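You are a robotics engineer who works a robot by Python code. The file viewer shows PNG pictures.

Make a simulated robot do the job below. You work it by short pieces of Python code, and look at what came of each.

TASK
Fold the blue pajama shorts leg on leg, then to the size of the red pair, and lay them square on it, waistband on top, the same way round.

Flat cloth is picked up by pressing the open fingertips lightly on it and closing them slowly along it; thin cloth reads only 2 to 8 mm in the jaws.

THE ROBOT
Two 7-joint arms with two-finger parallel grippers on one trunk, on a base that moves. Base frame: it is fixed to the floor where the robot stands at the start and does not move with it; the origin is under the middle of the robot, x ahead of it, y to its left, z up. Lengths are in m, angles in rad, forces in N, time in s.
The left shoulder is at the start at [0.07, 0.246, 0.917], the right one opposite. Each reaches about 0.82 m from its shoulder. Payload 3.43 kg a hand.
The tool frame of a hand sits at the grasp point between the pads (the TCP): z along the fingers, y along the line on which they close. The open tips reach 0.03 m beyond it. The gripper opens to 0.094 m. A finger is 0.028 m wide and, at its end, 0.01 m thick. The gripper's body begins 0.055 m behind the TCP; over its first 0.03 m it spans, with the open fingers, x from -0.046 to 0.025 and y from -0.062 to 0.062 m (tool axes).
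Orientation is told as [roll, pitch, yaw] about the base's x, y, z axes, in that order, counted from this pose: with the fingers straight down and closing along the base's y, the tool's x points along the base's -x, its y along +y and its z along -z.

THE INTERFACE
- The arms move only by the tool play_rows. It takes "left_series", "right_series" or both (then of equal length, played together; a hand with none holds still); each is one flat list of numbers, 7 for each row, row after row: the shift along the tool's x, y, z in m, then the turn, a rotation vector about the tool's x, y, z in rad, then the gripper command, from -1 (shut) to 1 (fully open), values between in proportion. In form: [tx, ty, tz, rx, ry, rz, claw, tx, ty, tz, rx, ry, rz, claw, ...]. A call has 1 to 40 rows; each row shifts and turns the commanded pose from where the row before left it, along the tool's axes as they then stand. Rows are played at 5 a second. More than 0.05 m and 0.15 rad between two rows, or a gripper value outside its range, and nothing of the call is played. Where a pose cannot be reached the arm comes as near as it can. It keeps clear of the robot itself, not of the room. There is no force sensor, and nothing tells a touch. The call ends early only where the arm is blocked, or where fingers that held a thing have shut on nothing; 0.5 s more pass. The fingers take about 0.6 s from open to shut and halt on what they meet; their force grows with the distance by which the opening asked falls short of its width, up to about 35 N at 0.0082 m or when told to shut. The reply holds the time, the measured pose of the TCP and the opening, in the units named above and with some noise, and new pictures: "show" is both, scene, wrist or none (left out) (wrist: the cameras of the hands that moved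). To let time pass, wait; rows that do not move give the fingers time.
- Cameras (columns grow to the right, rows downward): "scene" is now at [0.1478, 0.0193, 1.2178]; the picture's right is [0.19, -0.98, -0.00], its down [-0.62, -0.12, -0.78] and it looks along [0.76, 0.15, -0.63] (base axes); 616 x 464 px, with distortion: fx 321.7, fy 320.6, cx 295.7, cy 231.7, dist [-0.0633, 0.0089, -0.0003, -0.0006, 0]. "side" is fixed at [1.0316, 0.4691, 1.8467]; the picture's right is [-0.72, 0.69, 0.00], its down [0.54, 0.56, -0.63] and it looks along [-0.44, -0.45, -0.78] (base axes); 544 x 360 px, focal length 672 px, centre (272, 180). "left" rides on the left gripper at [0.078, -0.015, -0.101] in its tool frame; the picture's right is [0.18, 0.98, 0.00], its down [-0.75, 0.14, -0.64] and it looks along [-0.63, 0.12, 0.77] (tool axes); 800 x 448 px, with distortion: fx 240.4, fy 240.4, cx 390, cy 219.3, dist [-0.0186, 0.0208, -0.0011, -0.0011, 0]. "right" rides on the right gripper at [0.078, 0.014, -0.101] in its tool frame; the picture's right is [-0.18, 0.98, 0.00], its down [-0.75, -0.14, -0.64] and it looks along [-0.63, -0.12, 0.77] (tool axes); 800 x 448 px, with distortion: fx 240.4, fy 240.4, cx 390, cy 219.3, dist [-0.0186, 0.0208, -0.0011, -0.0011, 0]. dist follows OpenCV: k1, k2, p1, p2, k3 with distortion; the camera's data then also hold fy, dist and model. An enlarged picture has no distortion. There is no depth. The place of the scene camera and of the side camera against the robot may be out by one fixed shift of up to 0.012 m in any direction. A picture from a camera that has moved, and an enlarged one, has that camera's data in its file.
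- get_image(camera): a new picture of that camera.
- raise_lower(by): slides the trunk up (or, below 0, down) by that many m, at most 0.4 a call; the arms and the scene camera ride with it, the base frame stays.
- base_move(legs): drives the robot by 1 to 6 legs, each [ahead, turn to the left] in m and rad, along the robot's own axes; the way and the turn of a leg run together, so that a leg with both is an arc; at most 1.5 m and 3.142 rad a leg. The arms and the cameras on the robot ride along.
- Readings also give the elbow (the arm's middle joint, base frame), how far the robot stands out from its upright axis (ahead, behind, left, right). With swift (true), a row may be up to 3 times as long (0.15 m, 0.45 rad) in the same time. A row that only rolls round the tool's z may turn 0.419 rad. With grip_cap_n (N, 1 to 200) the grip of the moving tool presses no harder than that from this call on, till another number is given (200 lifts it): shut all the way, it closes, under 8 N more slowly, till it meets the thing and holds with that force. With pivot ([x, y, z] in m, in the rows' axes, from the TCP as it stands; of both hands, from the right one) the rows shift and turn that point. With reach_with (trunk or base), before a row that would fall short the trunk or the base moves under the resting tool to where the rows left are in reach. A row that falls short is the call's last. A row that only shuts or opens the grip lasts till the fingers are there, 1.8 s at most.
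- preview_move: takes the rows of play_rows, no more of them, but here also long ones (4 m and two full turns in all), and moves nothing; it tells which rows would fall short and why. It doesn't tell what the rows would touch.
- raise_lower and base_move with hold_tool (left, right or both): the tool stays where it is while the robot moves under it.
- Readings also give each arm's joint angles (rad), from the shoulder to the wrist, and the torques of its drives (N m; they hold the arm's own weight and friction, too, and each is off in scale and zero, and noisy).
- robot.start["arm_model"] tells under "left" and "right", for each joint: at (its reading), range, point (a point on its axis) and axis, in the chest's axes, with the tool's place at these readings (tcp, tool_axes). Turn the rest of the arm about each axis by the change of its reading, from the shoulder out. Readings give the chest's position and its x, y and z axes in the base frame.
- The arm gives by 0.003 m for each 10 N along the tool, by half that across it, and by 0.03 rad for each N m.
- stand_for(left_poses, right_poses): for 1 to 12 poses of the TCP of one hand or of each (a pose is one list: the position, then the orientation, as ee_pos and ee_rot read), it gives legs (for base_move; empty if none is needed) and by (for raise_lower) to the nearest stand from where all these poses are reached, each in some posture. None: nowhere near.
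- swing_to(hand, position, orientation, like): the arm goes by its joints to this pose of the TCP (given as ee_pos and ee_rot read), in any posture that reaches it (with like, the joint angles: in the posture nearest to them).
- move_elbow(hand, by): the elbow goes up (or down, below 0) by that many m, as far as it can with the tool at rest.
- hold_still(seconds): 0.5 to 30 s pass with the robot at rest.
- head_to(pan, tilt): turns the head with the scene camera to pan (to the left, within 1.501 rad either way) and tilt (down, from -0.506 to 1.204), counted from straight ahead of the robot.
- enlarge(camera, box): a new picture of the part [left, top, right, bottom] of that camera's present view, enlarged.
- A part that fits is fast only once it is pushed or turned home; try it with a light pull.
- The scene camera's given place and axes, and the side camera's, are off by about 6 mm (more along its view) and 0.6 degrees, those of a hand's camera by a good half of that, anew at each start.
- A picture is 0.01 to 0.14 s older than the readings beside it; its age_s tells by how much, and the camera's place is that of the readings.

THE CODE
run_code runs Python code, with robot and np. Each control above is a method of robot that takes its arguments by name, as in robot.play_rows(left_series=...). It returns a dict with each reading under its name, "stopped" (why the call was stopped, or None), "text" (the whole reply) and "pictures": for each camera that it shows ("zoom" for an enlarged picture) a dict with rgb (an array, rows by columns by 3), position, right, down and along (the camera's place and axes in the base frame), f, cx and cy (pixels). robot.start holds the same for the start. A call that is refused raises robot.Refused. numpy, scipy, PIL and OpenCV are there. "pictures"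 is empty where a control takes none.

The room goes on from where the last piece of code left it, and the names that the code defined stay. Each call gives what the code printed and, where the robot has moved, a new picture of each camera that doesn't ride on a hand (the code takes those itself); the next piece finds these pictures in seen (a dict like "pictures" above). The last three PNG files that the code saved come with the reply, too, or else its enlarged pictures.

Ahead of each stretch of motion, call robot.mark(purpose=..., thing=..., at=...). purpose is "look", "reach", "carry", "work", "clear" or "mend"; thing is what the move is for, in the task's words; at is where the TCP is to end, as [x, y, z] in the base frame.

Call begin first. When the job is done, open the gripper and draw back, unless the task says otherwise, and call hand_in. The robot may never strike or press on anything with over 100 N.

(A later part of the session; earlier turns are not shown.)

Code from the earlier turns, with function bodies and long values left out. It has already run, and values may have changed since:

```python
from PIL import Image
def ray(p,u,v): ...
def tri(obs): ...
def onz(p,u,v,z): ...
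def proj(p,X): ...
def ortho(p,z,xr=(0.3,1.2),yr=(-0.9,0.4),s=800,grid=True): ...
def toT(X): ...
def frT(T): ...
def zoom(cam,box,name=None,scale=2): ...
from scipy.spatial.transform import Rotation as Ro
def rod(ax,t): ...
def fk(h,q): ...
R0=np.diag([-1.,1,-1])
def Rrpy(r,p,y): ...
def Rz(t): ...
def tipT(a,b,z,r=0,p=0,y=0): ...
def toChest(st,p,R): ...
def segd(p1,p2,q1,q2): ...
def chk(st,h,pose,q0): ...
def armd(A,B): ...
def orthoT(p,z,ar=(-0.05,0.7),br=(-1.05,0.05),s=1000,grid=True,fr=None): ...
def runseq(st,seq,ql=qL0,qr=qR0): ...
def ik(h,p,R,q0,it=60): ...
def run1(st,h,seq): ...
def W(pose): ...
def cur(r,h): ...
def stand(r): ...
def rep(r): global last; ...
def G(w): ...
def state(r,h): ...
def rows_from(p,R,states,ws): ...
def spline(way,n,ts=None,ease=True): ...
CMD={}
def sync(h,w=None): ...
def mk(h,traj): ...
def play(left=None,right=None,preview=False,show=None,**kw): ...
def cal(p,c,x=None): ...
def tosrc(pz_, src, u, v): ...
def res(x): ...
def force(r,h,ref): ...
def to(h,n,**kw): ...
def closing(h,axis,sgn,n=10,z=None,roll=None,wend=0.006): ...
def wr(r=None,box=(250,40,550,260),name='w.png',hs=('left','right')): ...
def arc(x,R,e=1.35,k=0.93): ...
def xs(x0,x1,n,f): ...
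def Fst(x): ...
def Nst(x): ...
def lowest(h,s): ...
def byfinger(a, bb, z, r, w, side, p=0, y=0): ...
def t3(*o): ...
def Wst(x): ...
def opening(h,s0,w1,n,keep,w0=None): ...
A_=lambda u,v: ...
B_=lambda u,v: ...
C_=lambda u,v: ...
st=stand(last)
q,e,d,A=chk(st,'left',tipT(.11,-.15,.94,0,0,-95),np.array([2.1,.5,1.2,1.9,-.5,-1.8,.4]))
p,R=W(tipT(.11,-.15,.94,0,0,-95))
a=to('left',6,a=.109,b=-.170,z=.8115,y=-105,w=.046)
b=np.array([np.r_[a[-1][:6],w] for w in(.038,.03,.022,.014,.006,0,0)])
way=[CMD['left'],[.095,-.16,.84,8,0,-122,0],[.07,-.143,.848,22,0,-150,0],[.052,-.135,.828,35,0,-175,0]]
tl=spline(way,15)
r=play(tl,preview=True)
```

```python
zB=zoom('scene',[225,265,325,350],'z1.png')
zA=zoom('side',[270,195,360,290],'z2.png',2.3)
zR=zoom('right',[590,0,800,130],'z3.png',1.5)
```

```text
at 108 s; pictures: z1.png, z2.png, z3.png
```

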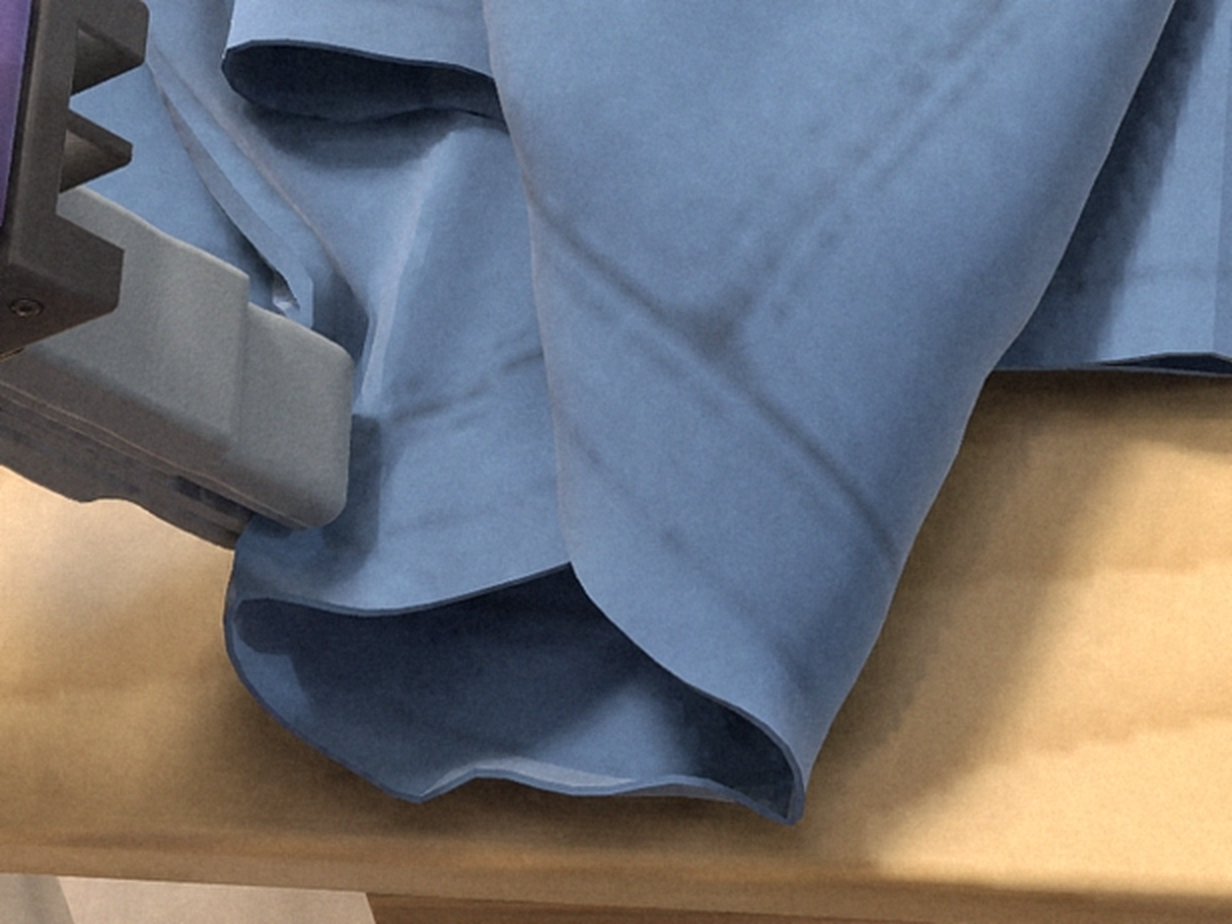

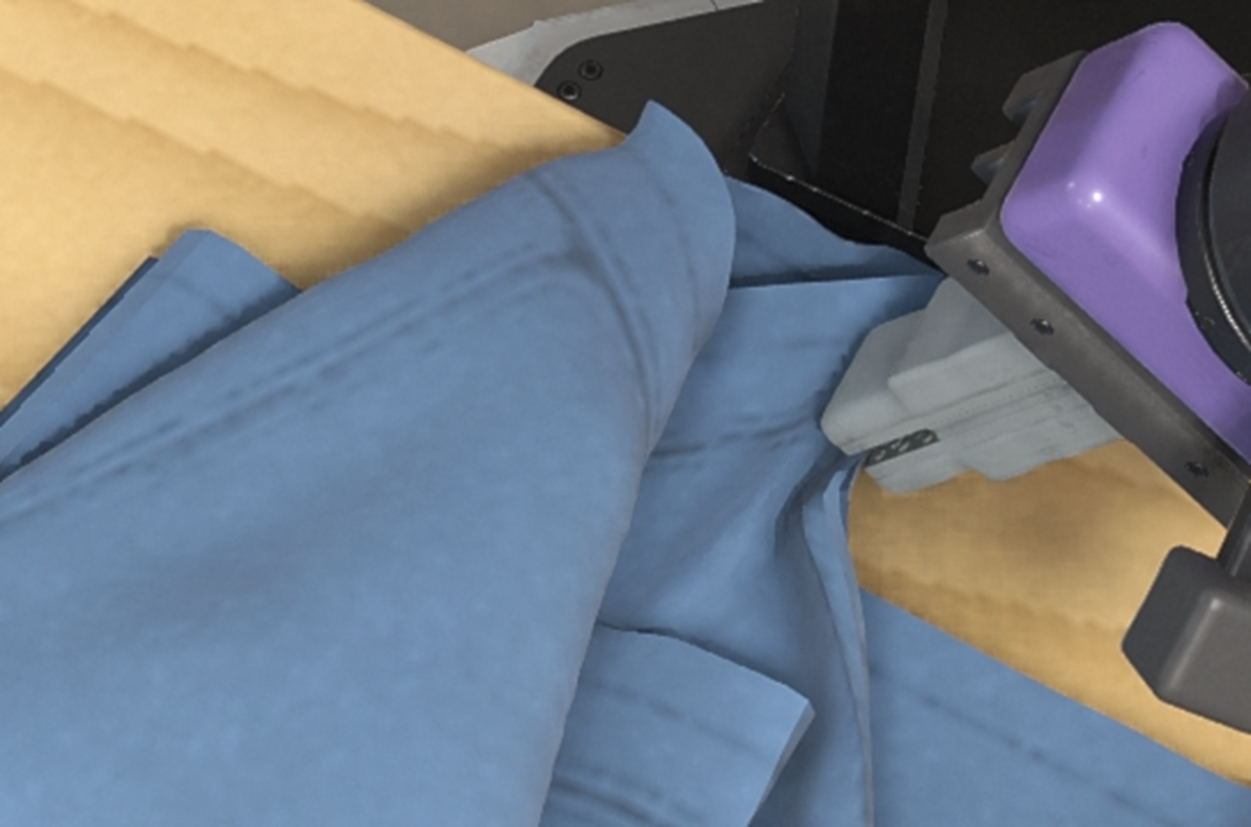

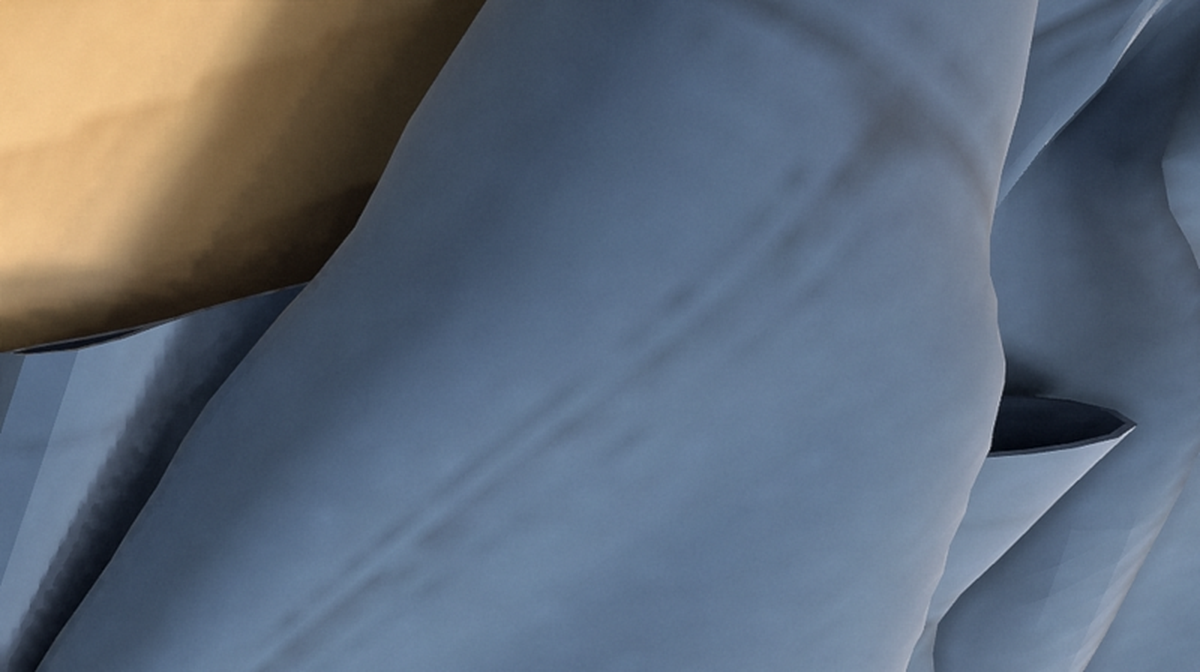

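```python
A_=lambda u,v:(zA,'side',2.3,u,v);B_=lambda u,v:(zB,'scene',2,u,v);C_=lambda u,v:(zR,'right',1.5,u,v)
print('T junction',t3(A_(578,258),B_(718,335),C_(900,115)))
print('tip',t3(A_(650,100),B_(795,822)))
print('Lc',t3(A_(812,708),B_(223,60),C_(1135,425)))
print('band seam left',t3(A_(645,440),B_(530,205)))
print('front seam',t3(A_(770,430),B_(450,395)))
zS=zoom('scene',[180,170,380,350])
zD=zoom('side',[160,190,410,360])
Image.fromarray(np.hstack([orthoT(cal(zS,'scene'),0.83,(-0.03,0.37),(-0.36,0.0),1800),orthoT(cal(zD,'side'),0.83,(-0.03,0.37),(-0.36,0.0),1800)])).save('o1.png')
```

```text
T junction (array([ 0.0619, -0.2022,  0.8471]), [0.0016, 0.0015, 0.0016])
tip (array([-0.0031, -0.2203,  0.8134]), [0.0019, 0.0019])
Lc (array([ 0.1194, -0.112 ,  0.8281]), [0.0014, 0.0027, 0.0023])
band seam left (array([ 0.0878, -0.1702,  0.8357]), [0.0012, 0.0012])
front seam (array([ 0.0612, -0.1566,  0.8174]), [0.0009, 0.0009])
at 108 s; pictures: o1.png
```

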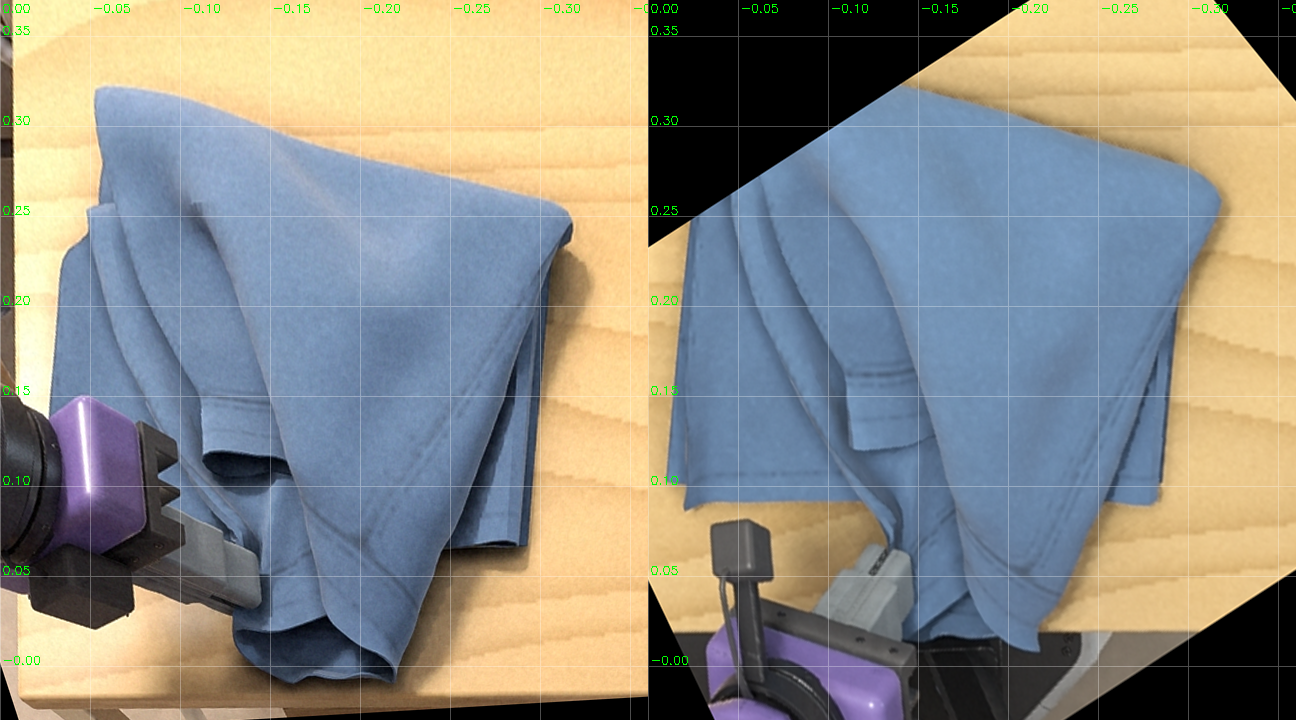

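```python
n=18
tl=to('left',8,r=48,z=.826);tl=np.vstack([tl]+[tl[-1]]*(n-8))
tr=spline([CMD['right'],[.07,-.28,.92,8,0,-18,.055],[.06,-.212,.868,10,0,-28,.052],[.06,-.205,.818,10,0,-28,.052]],n,ts=[0,.42,.72,1])
print(lowest('left',tl[-1]))
r=play(tl,tr,preview=True)
if 'every row' in r['text']:
    robot.mark(purpose='mend',thing='blue pajama shorts, middle seam at the waistband',at=list(frT([.06,-.21,.848])))
    play(tl,tr)
    zR=zoom('right',[220,40,560,230],'z2.png',1.5)
    zL=zoom('left',[220,40,560,230],'z1.png',1.5)
```

```text
[np.float64(0.8186), np.float64(0.8368), np.float64(0.8761)]
left n 18 max step 0.001 rot 0.036
right n 18 max step 0.024 rot 0.055
every row is in reach
t 112.5 stopped None stand [-0.312 -0.246  2.979  1.046]
left tip [ 0.0523 -0.1342  0.8256] rpy [  48.    -0.3 -174.9] open 0.0025 q [1.48, 1.337, 1.41, 2.335, -0.951, -0.846, -2.168] tau [9.3, 0.1, 8.1, 1.83, 0.4, 0.51, -0.03] elb [-0.17  0.28  1.03]
right tip [ 0.0594 -0.2048  0.8181] rpy [ 10.    0.1 -27.8] open 0.0522 q [2.032, 0.353, 1.152, 2.08, -1.068, -1.187, 2.485] tau [12.33, 0.87, 6.35, -2.24, 0.09, 0.16, -0.09] elb [ 0.03 -0.55  1.16]
at 112 s; pictures: scene, side, z2.png, z1.png
```

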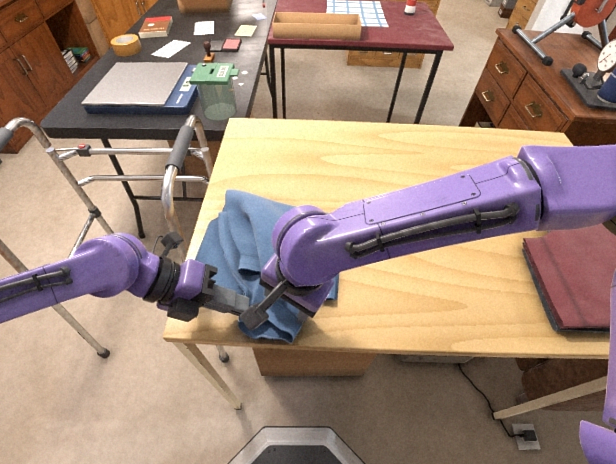

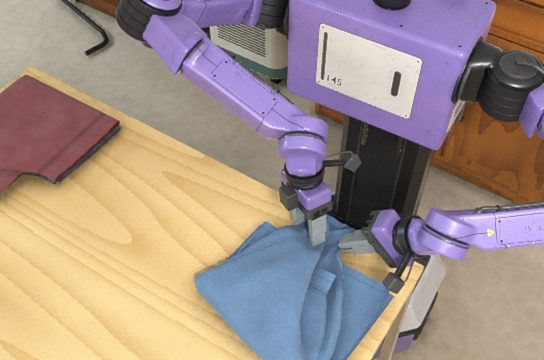

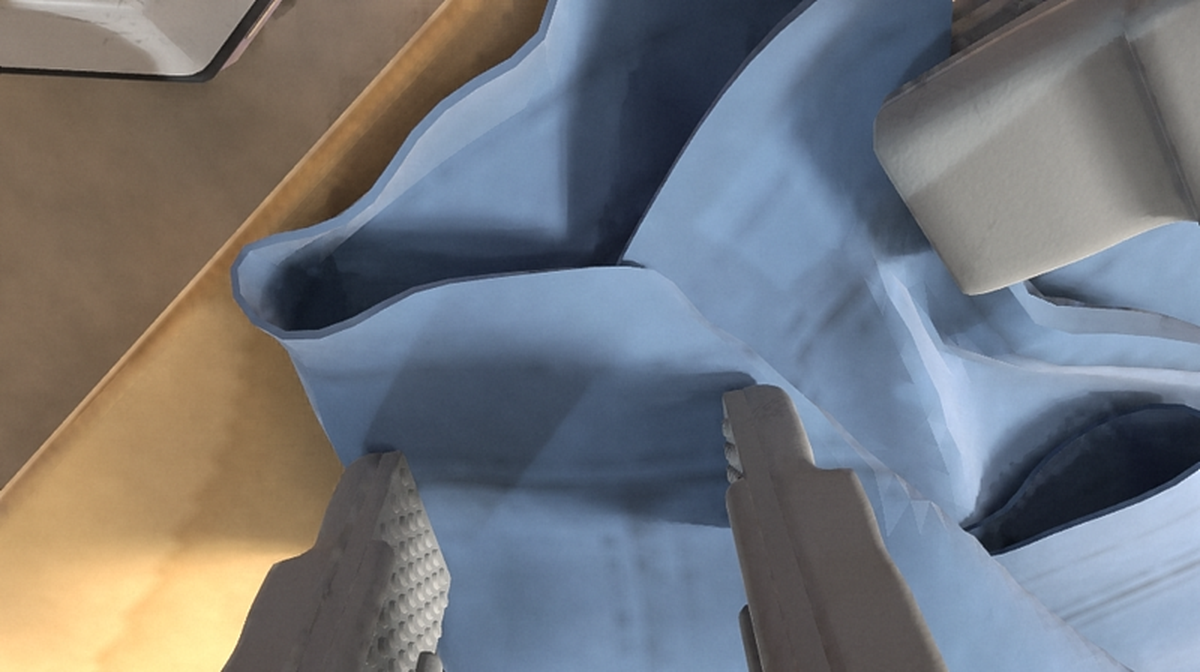

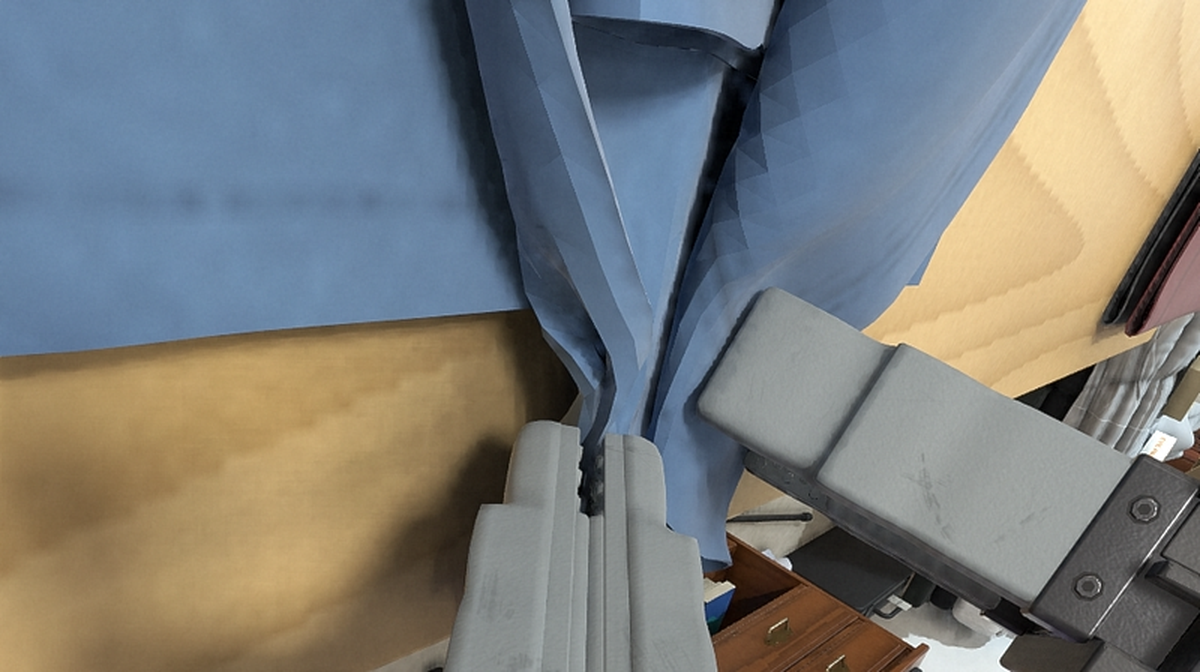

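```python
a=to('right',3,z=.8065,r=7)
b=np.array([np.r_[a[-1][:6],w] for w in(.046,.04,.033,.026,.019,.012,.005,0,0)])
r=play(right=np.vstack([a,b]))
zR=zoom('right',[220,40,560,230],'z2.png',1.5)
zL=zoom('left',[220,40,560,230],'z1.png',1.5)
```

```text
t 120.7 stopped None stand [-0.312 -0.246  2.979  1.046]
left tip [ 0.0522 -0.1343  0.8257] rpy [  48.    -0.3 -174.9] open 0.0025 q [1.48, 1.337, 1.41, 2.335, -0.953, -0.846, -2.168] tau [9.78, 0.76, 8.19, 1.49, 0.43, 0.49, -0.17] elb [-0.17  0.28  1.03]
right tip [ 0.0593 -0.2045  0.8071] rpy [  7.2  -0.1 -28. ] open 0.005 q [2.025, 0.304, 1.131, 2.039, -1.031, -1.206, 2.482] tau [11.99, 1.24, 5.56, -1.69, 0.17, 0.0, -0.04] elb [ 0.03 -0.54  1.16]
at 122 s; pictures: scene, side, z2.png, z1.png
```

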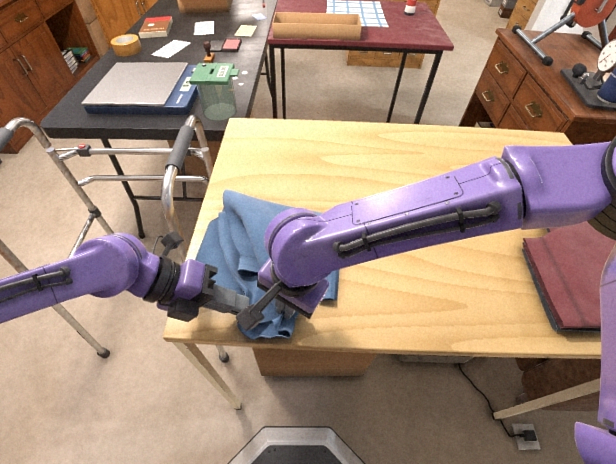

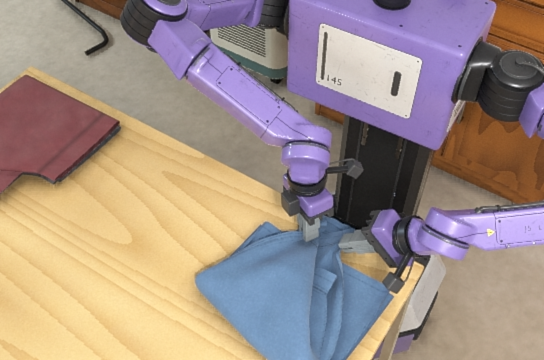

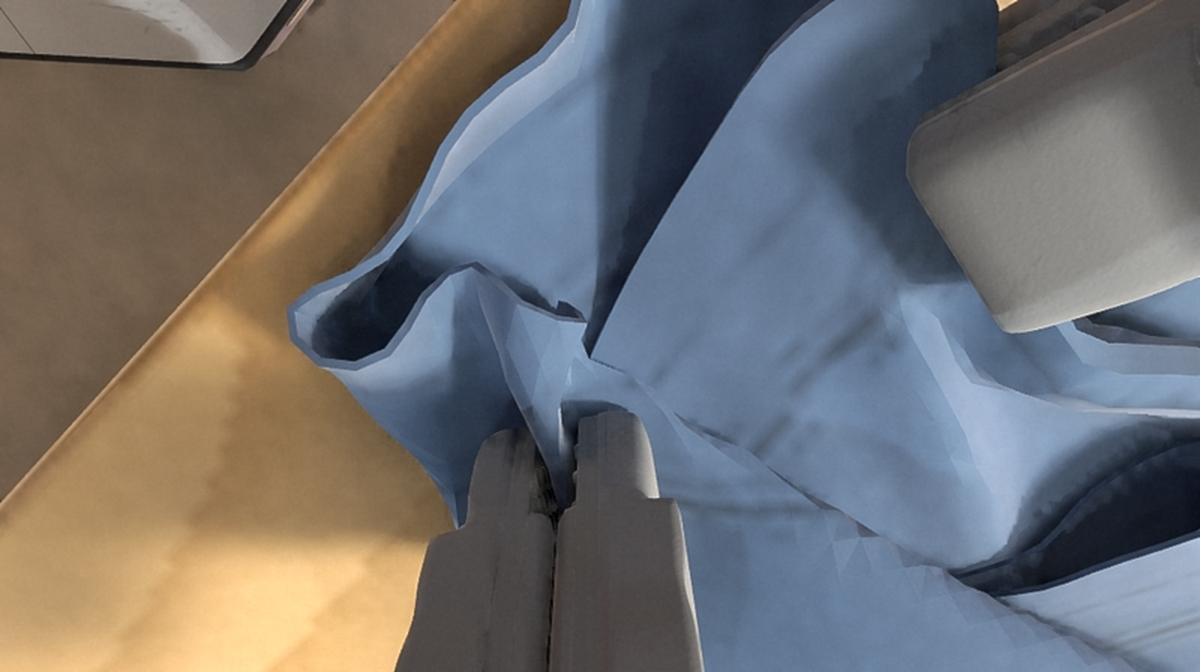

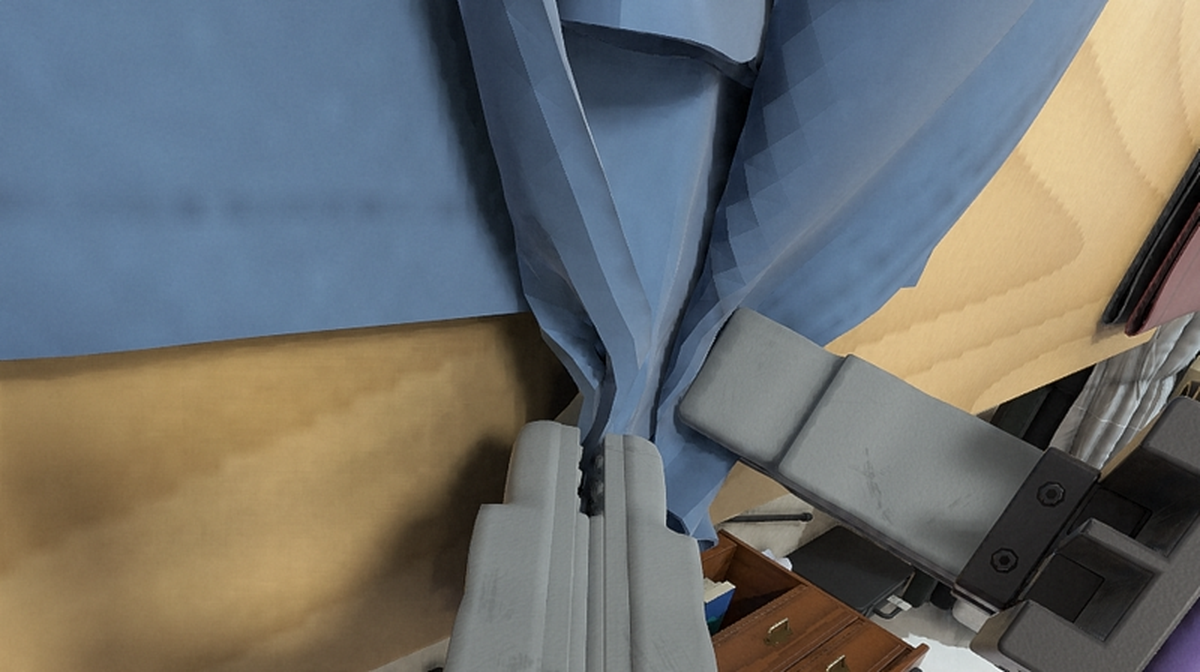

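```python
n=15
tr=spline([CMD['right'],[.06,-.222,.835,14,0,-22,0],[.058,-.265,.848,26,0,-9,0],[.056,-.295,.828,36,0,0,0]],n)
tl=to('left',n,a=.052,b=-.138,z=.824)
r=play(tl,tr,preview=True)
if 'every row' in r['text']:
    robot.mark(purpose='mend',thing='blue pajama shorts, middle seam at the waistband',at=list(frT([.056,-.313,.852])))
    play(tl,tr)
    zR=zoom('right',[330,40,800,300],'z2.png',1.5)
    zA=zoom('side',[160,190,410,360],'z1.png',2.2)
    zB=zoom('scene',[180,180,400,345],'z3.png')
```

```text
left n 15 max step 0.000 rot 0.000
right n 15 max step 0.015 rot 0.088
every row is in reach
t 126.8 stopped None stand [-0.312 -0.246  2.979  1.047]
left tip [ 0.0515 -0.1392  0.8228] rpy [  48.3   -0.4 -174.8] open 0.0025 q [1.473, 1.323, 1.401, 2.335, -0.972, -0.824, -2.164] tau [9.68, 2.51, 7.56, -0.15, -0.21, -0.11, -0.07] elb [-0.17  0.28  1.03]
right tip [ 0.0555 -0.2933  0.8282] rpy [36.4  0.  -0.1] open 0.0032 q [1.782, 1.122, 1.211, 2.36, -1.14, -0.918, 1.4] tau [9.83, 0.88, 5.66, -0.46, -0.06, -0.6, -0.18] elb [-0.07 -0.73  1.07]
at 127 s; pictures: scene, side, z2.png, z1.png, z3.png
```

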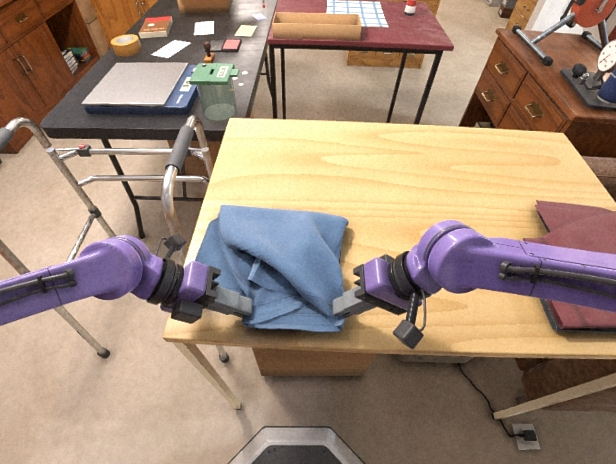

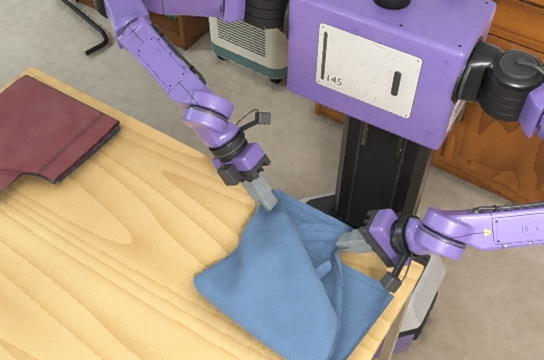

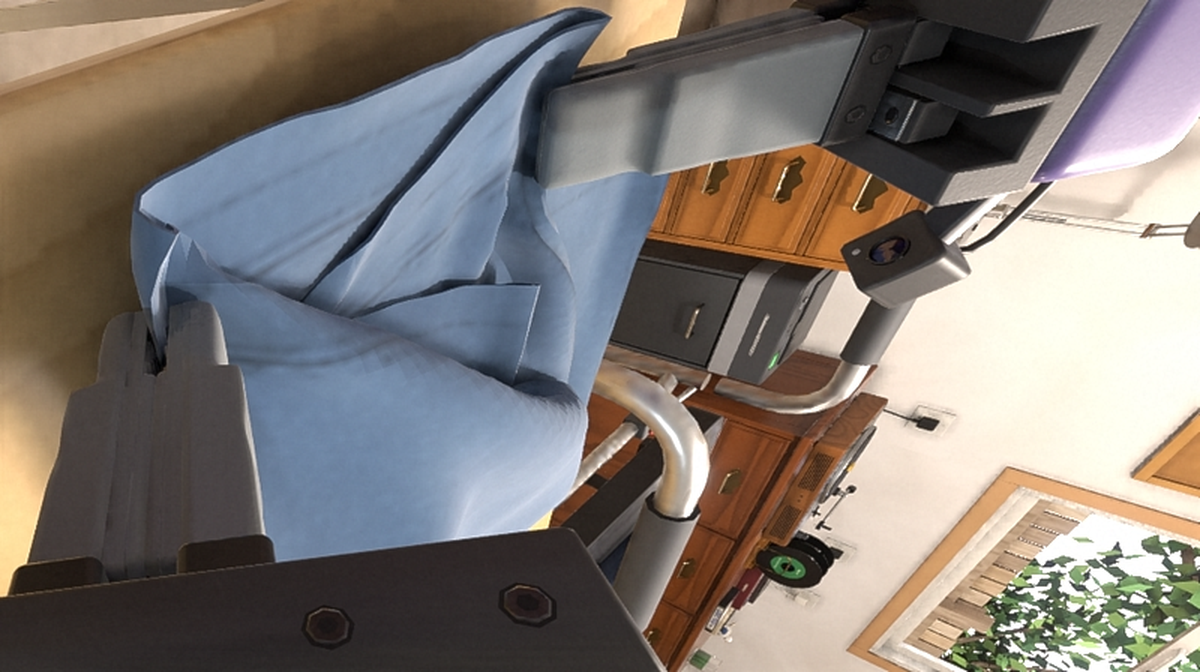

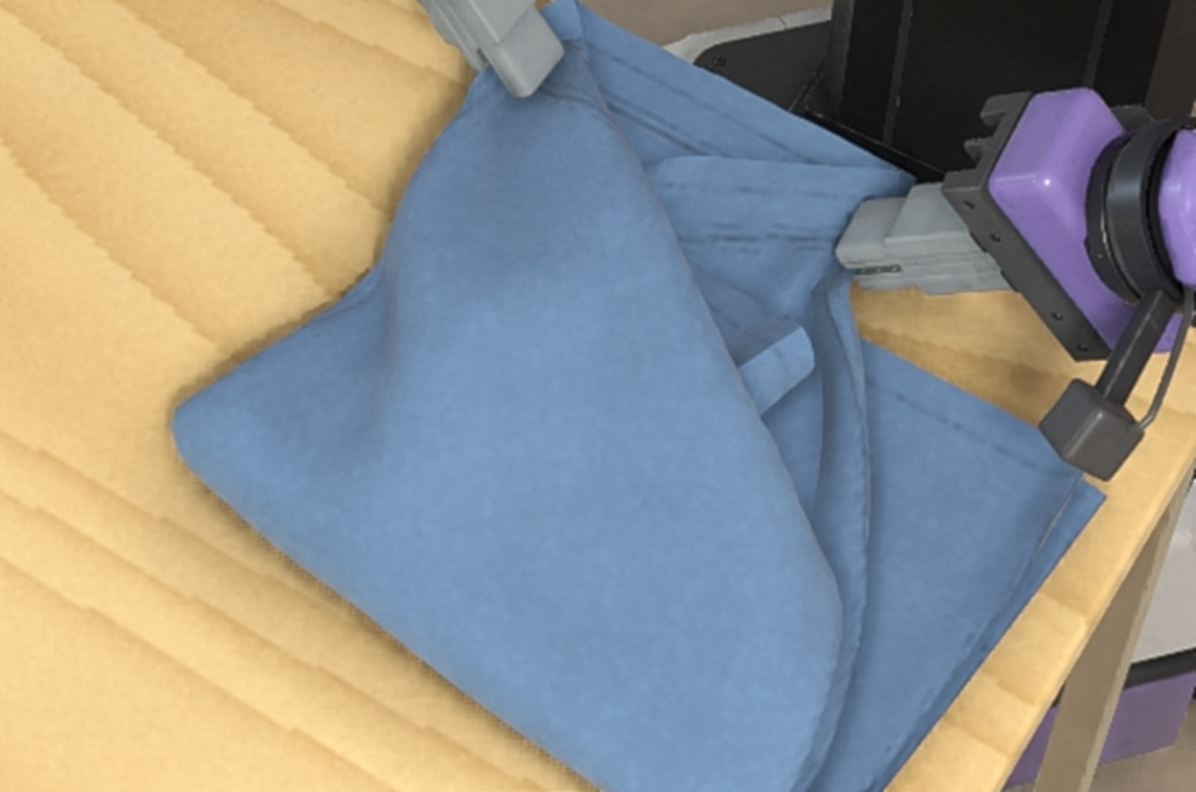

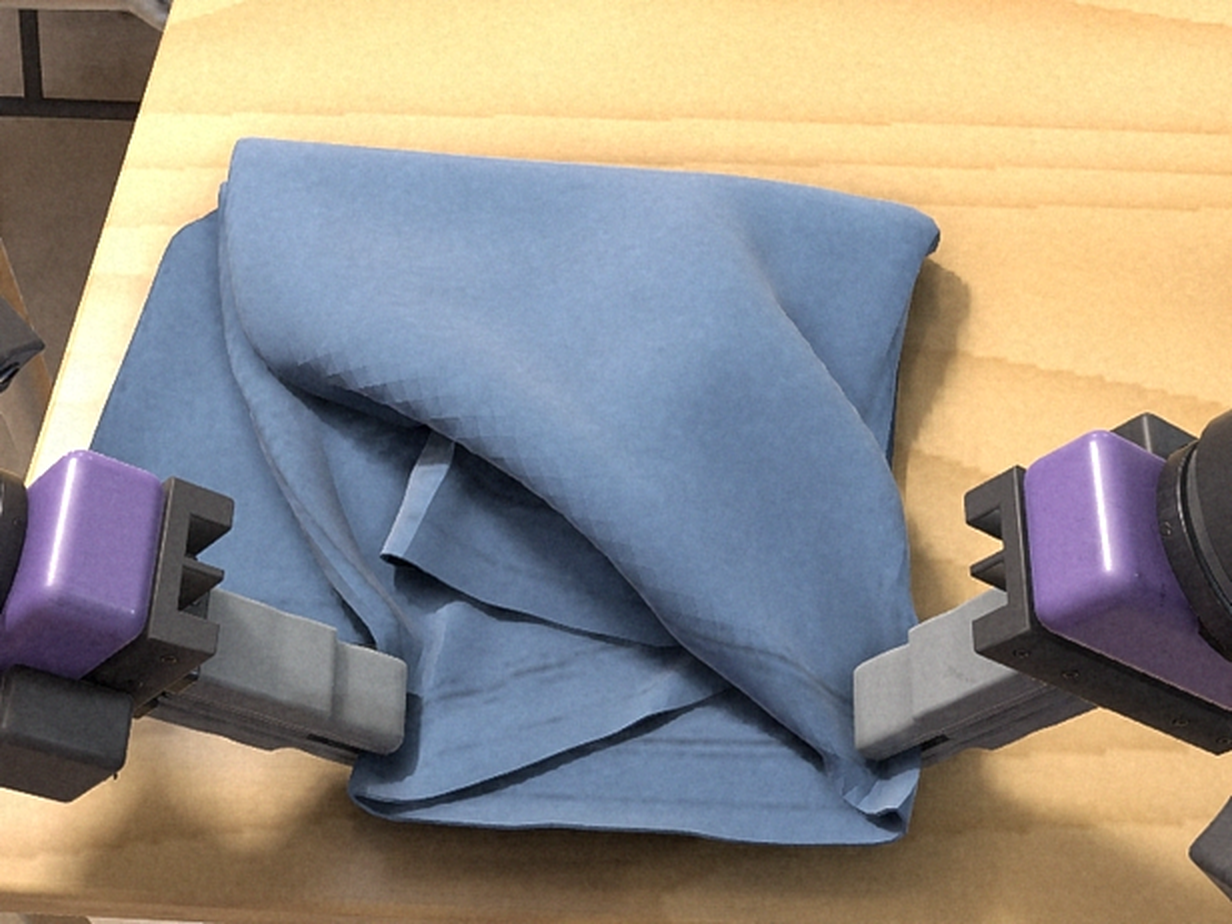

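```python
A_=lambda u,v:(zA,'side',2.2,u,v);B_=lambda u,v:(zB,'scene',2,u,v);C_=lambda u,v:(zR,'right',1.5,u,v)
print('Lc',t3(A_(803,327),B_(385,555),C_(540,286)))
print('Lc seam',t3(A_(745,385),B_(432,432),C_(518,375)))
a=to('left',2,b=-.143,z=.82)
b=opening('left',a[-1],.022,2,-1)
way=[b[-1],b[-1]+[0,.03,.002,0,0,0,0],[.075,-.095,.865,30,0,-178,.035],[.125,-.112,.88,8,0,-185,.045]]
tl=np.vstack([a,b,spline(way,14)])
r=play(tl,preview=True)
if 'every row' in r['text']:
    robot.mark(purpose='mend',thing='blue pajama shorts, outer waist corner',at=list(frT([.125,-.112,.91])))
    play(tl)
    zL=zoom('left',[150,0,650,280],'z2.png',1.5)
    zA=zoom('side',[160,190,410,360],'z1.png',2.2)
    zR=zoom('right',[330,40,800,300],'z3.png',1.5)
```

```text
Lc (array([ 0.0993, -0.1366,  0.8307]), [0.0032, 0.0039, 0.0013])
Lc seam (array([ 0.1381, -0.1436,  0.8348]), [0.0009, 0.0034, 0.0031])
left n 18 max step 0.018 rot 0.114
every row is in reach
t 131.1 stopped None stand [-0.312 -0.246  2.979  1.046]
left tip [ 0.1249 -0.1108  0.8793] rpy [  8.   -0.3 175. ] open 0.0439 q [1.829, 0.815, 1.435, 1.976, -0.78, -1.724, -1.609] tau [14.43, 0.18, 9.39, -0.86, 0.09, 0.23, -0.09] elb [-0.05  0.2   1.1 ]
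right tip [ 0.0559 -0.2947  0.8281] rpy [35.9  0.   0. ] open 0.0029 q [1.787, 1.122, 1.211, 2.358, -1.133, -0.93, 1.401] tau [10.24, -0.59, 6.47, 0.47, 0.35, 0.42, -0.04] elb [-0.07 -0.73  1.07]
at 131 s; pictures: scene, side, z2.png, z1.png, z3.png
```

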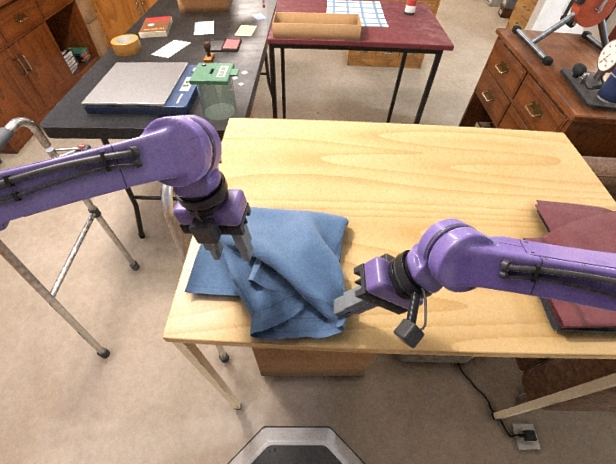

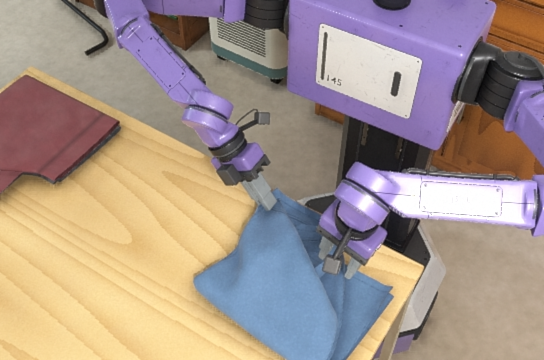

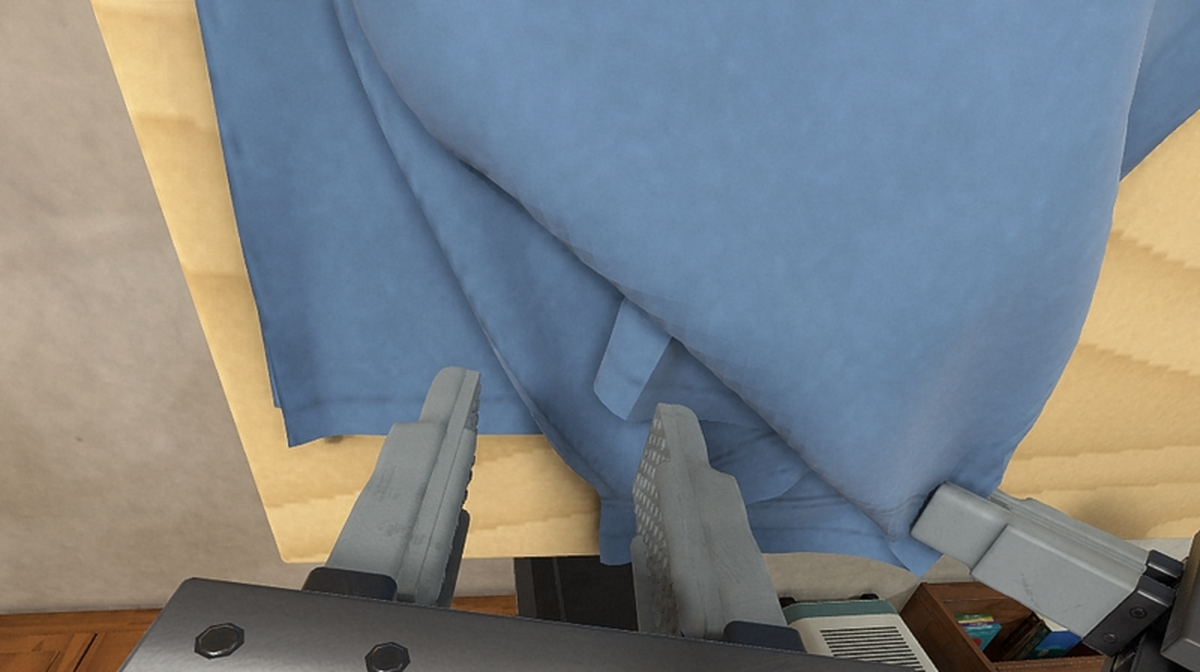

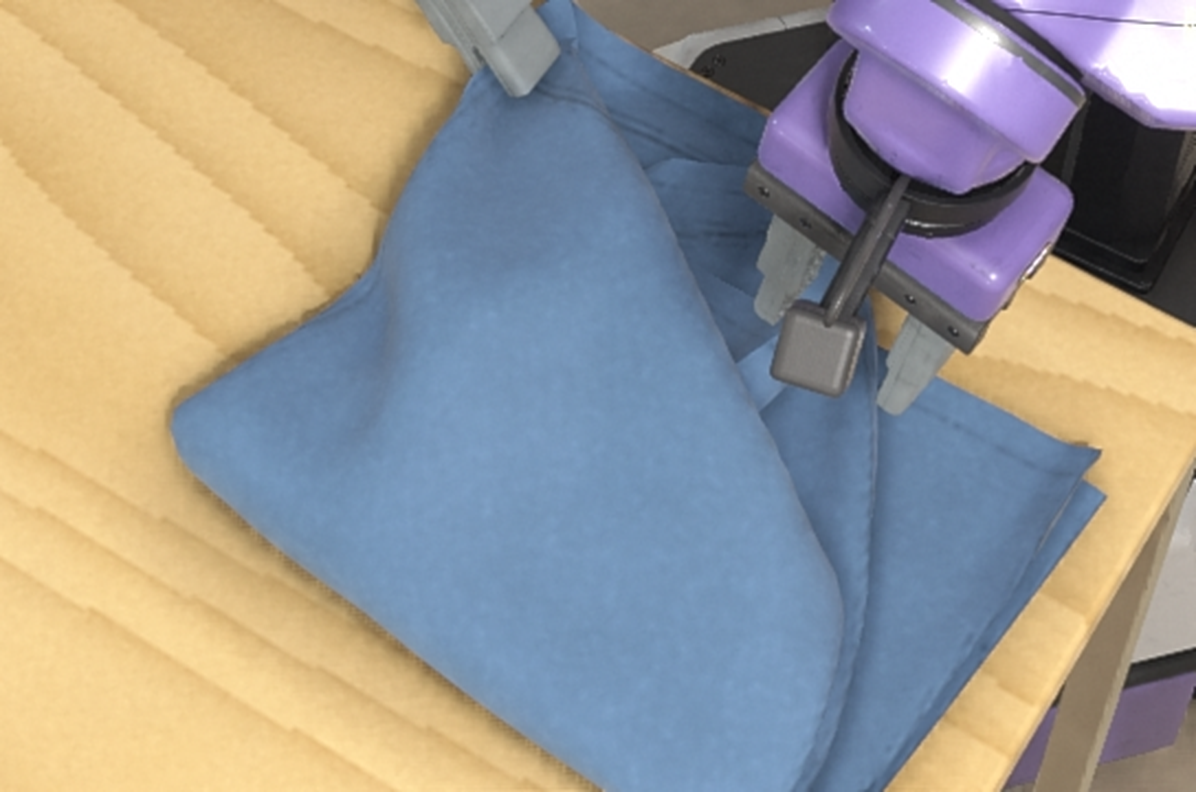

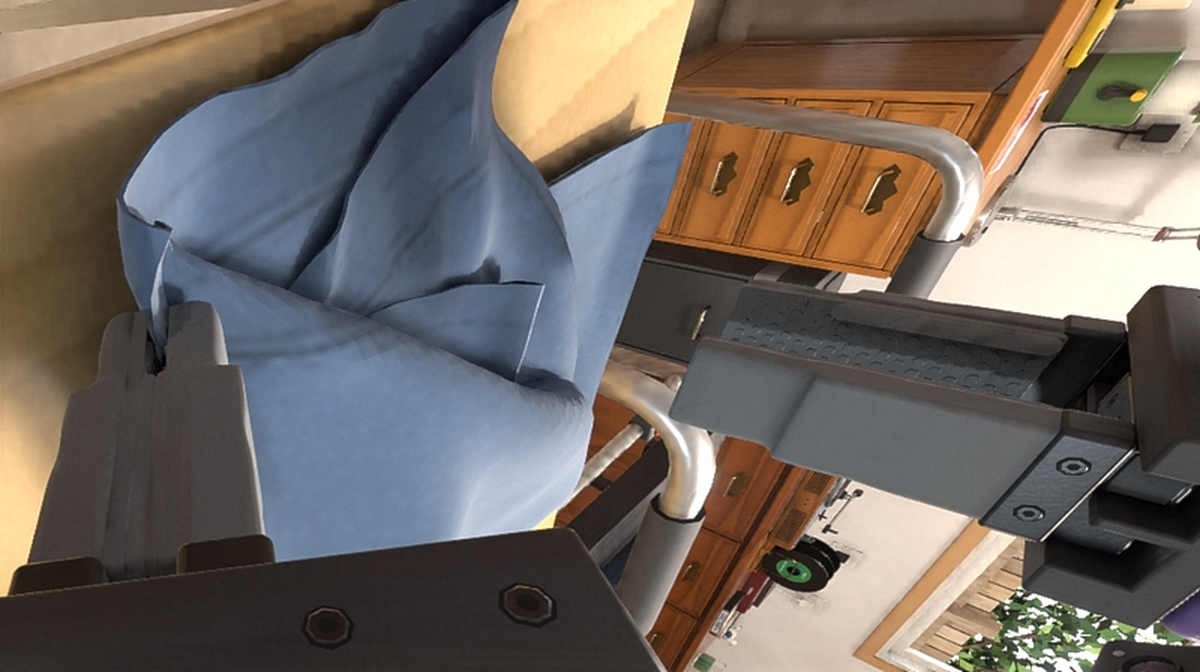

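```python
L_=lambda u,v:(zL,'left',1.5,u,v);C_=lambda u,v:(zR,'right',1.5,u,v)
print(t3(L_(627,419),C_(543,285),B_(385,555)),t3(L_(672,338),C_(519,378)))
print(t3(L_(627,419),C_(543,285)))
Image.fromarray(orthoT(cal(zL,'left'),0.83,(0.0,0.22),(-0.26,-0.06),3500)).save('o1.png')
```

```text
(array([ 0.1001, -0.136 ,  0.8294]), [0.0028, 0.0013, 0.0036]) (array([ 0.1347, -0.1476,  0.8337]), [0.0003, 0.0003])
(array([ 0.1012, -0.1377,  0.8305]), [0.0009, 0.0009])
at 131 s; pictures: o1.png
```

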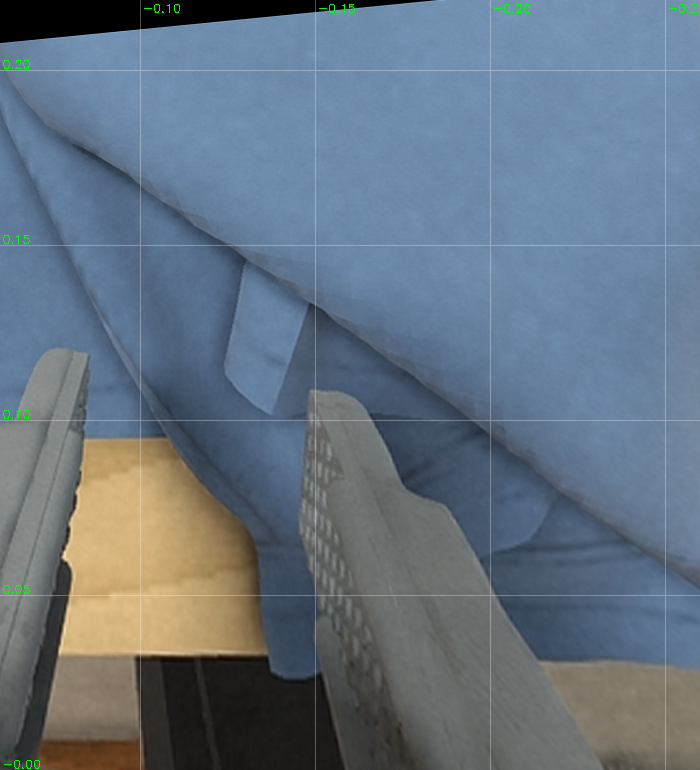

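```python
a=spline([CMD['left'],[.112,-.134,.85,2,0,-193,.038],[.111,-.136,.8165,0,0,-195,.038]],8)
b=np.array([np.r_[a[-1][:6],w] for w in(.028,.018,.008,0,0)])
r=play(np.vstack([a,b]))
zL=zoom('left',[240,60,540,228],'z2.png',1.5)
zR=zoom('right',[430,100,680,240],'z3.png',1.5)
```

```text
t 135.0 stopped None stand [-0.312 -0.246  2.979  1.046]
left tip [ 0.111  -0.1352  0.815 ] rpy [  0.4  -0.2 164.8] open 0.0079 q [1.744, 0.667, 1.361, 1.991, -0.962, -1.703, -1.635] tau [14.64, 0.57, 9.19, -0.97, -0.06, 0.01, -0.04] elb [-0.02  0.17  1.08]
right tip [ 0.056  -0.2948  0.8282] rpy [35.9  0.   0. ] open 0.0029 q [1.787, 1.122, 1.211, 2.36, -1.131, -0.93, 1.401] tau [10.1, -0.81, 6.35, 0.52, 0.31, 0.41, -0.06] elb [-0.07 -0.73  1.07]
at 135 s; pictures: scene, side, z2.png, z3.png
```

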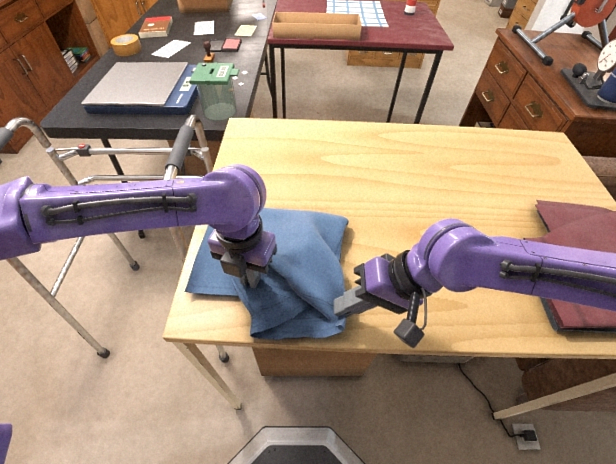

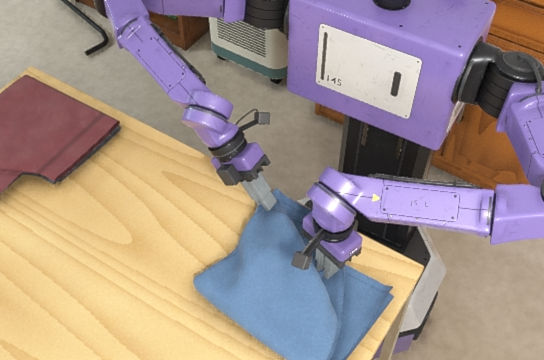

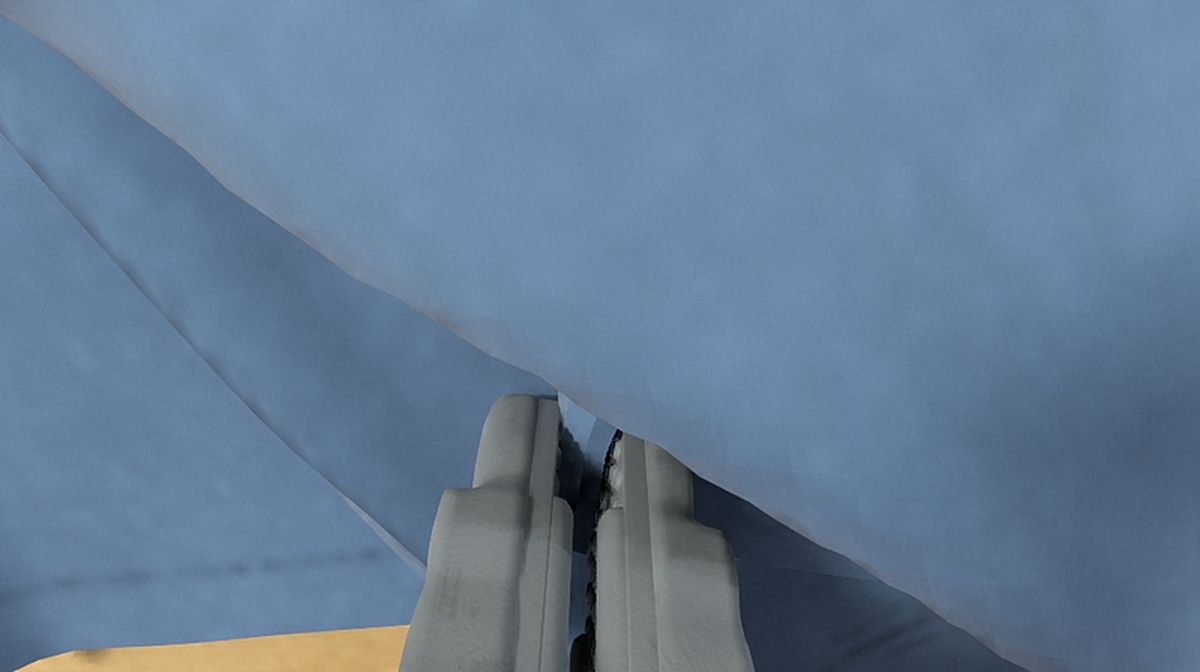

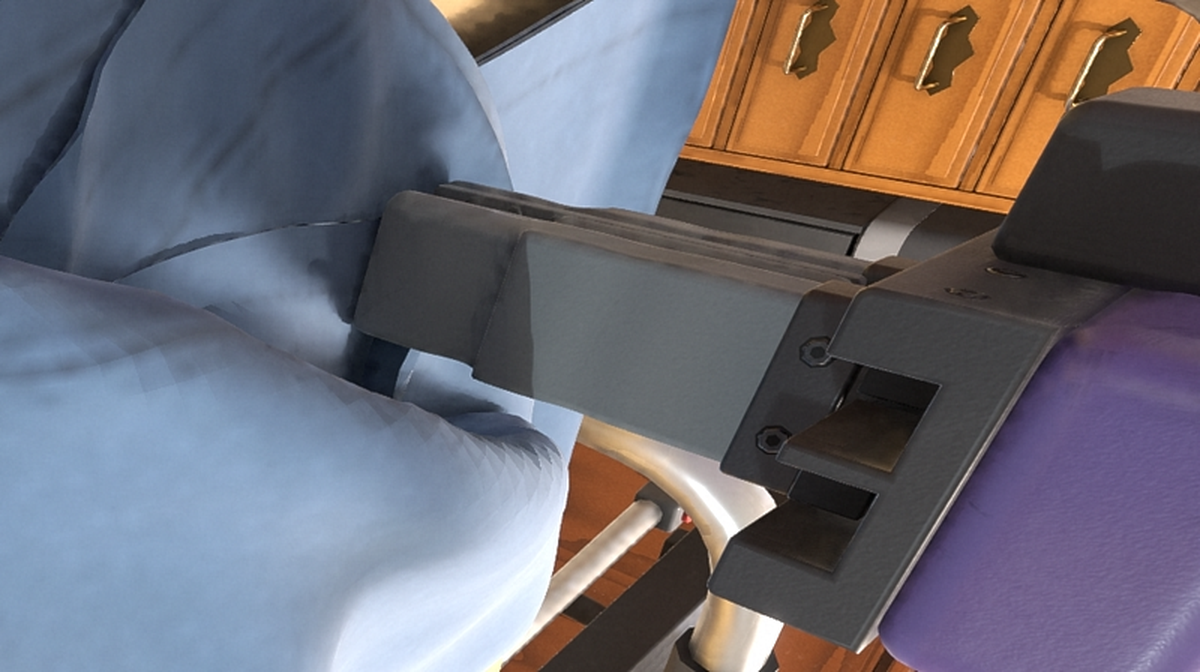

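```python
tl=spline([CMD['left'],[.095,-.131,.845,8,0,-192,0],[.06,-.13,.86,22,0,-186,0],[.028,-.14,.842,36,0,-180,0]],14)
r=play(tl,preview=True)
if 'every row' in r['text']:
    robot.mark(purpose='mend',thing='blue pajama shorts, outer waist corner',at=list(frT([.028,-.122,.866])))
    play(tl)
    zR=zoom('right',[330,0,800,300],'z2.png',1.5)
    zA=zoom('side',[160,180,410,360],'z1.png',2.2)
    zB=zoom('scene',[180,185,400,350],'z3.png')
```

```text
left n 14 max step 0.011 rot 0.079
every row is in reach
t 138.3 stopped None stand [-0.312 -0.246  2.979  1.046]
left tip [ 0.0275 -0.139   0.8419] rpy [ 36.   -0.1 180. ] open 0.0054 q [1.548, 1.255, 1.497, 2.405, -1.009, -1.129, -1.843] tau [9.66, 0.36, 7.36, 0.94, 0.35, 0.43, -0.08] elb [-0.15  0.27  1.04]
right tip [ 0.0559 -0.2949  0.8282] rpy [35.9  0.   0. ] open 0.0029 q [1.787, 1.122, 1.211, 2.358, -1.131, -0.932, 1.401] tau [10.46, -1.16, 6.51, 0.57, 0.28, 0.52, -0.06] elb [-0.07 -0.73  1.07]
at 138 s; pictures: scene, side, z2.png, z1.png, z3.png
```

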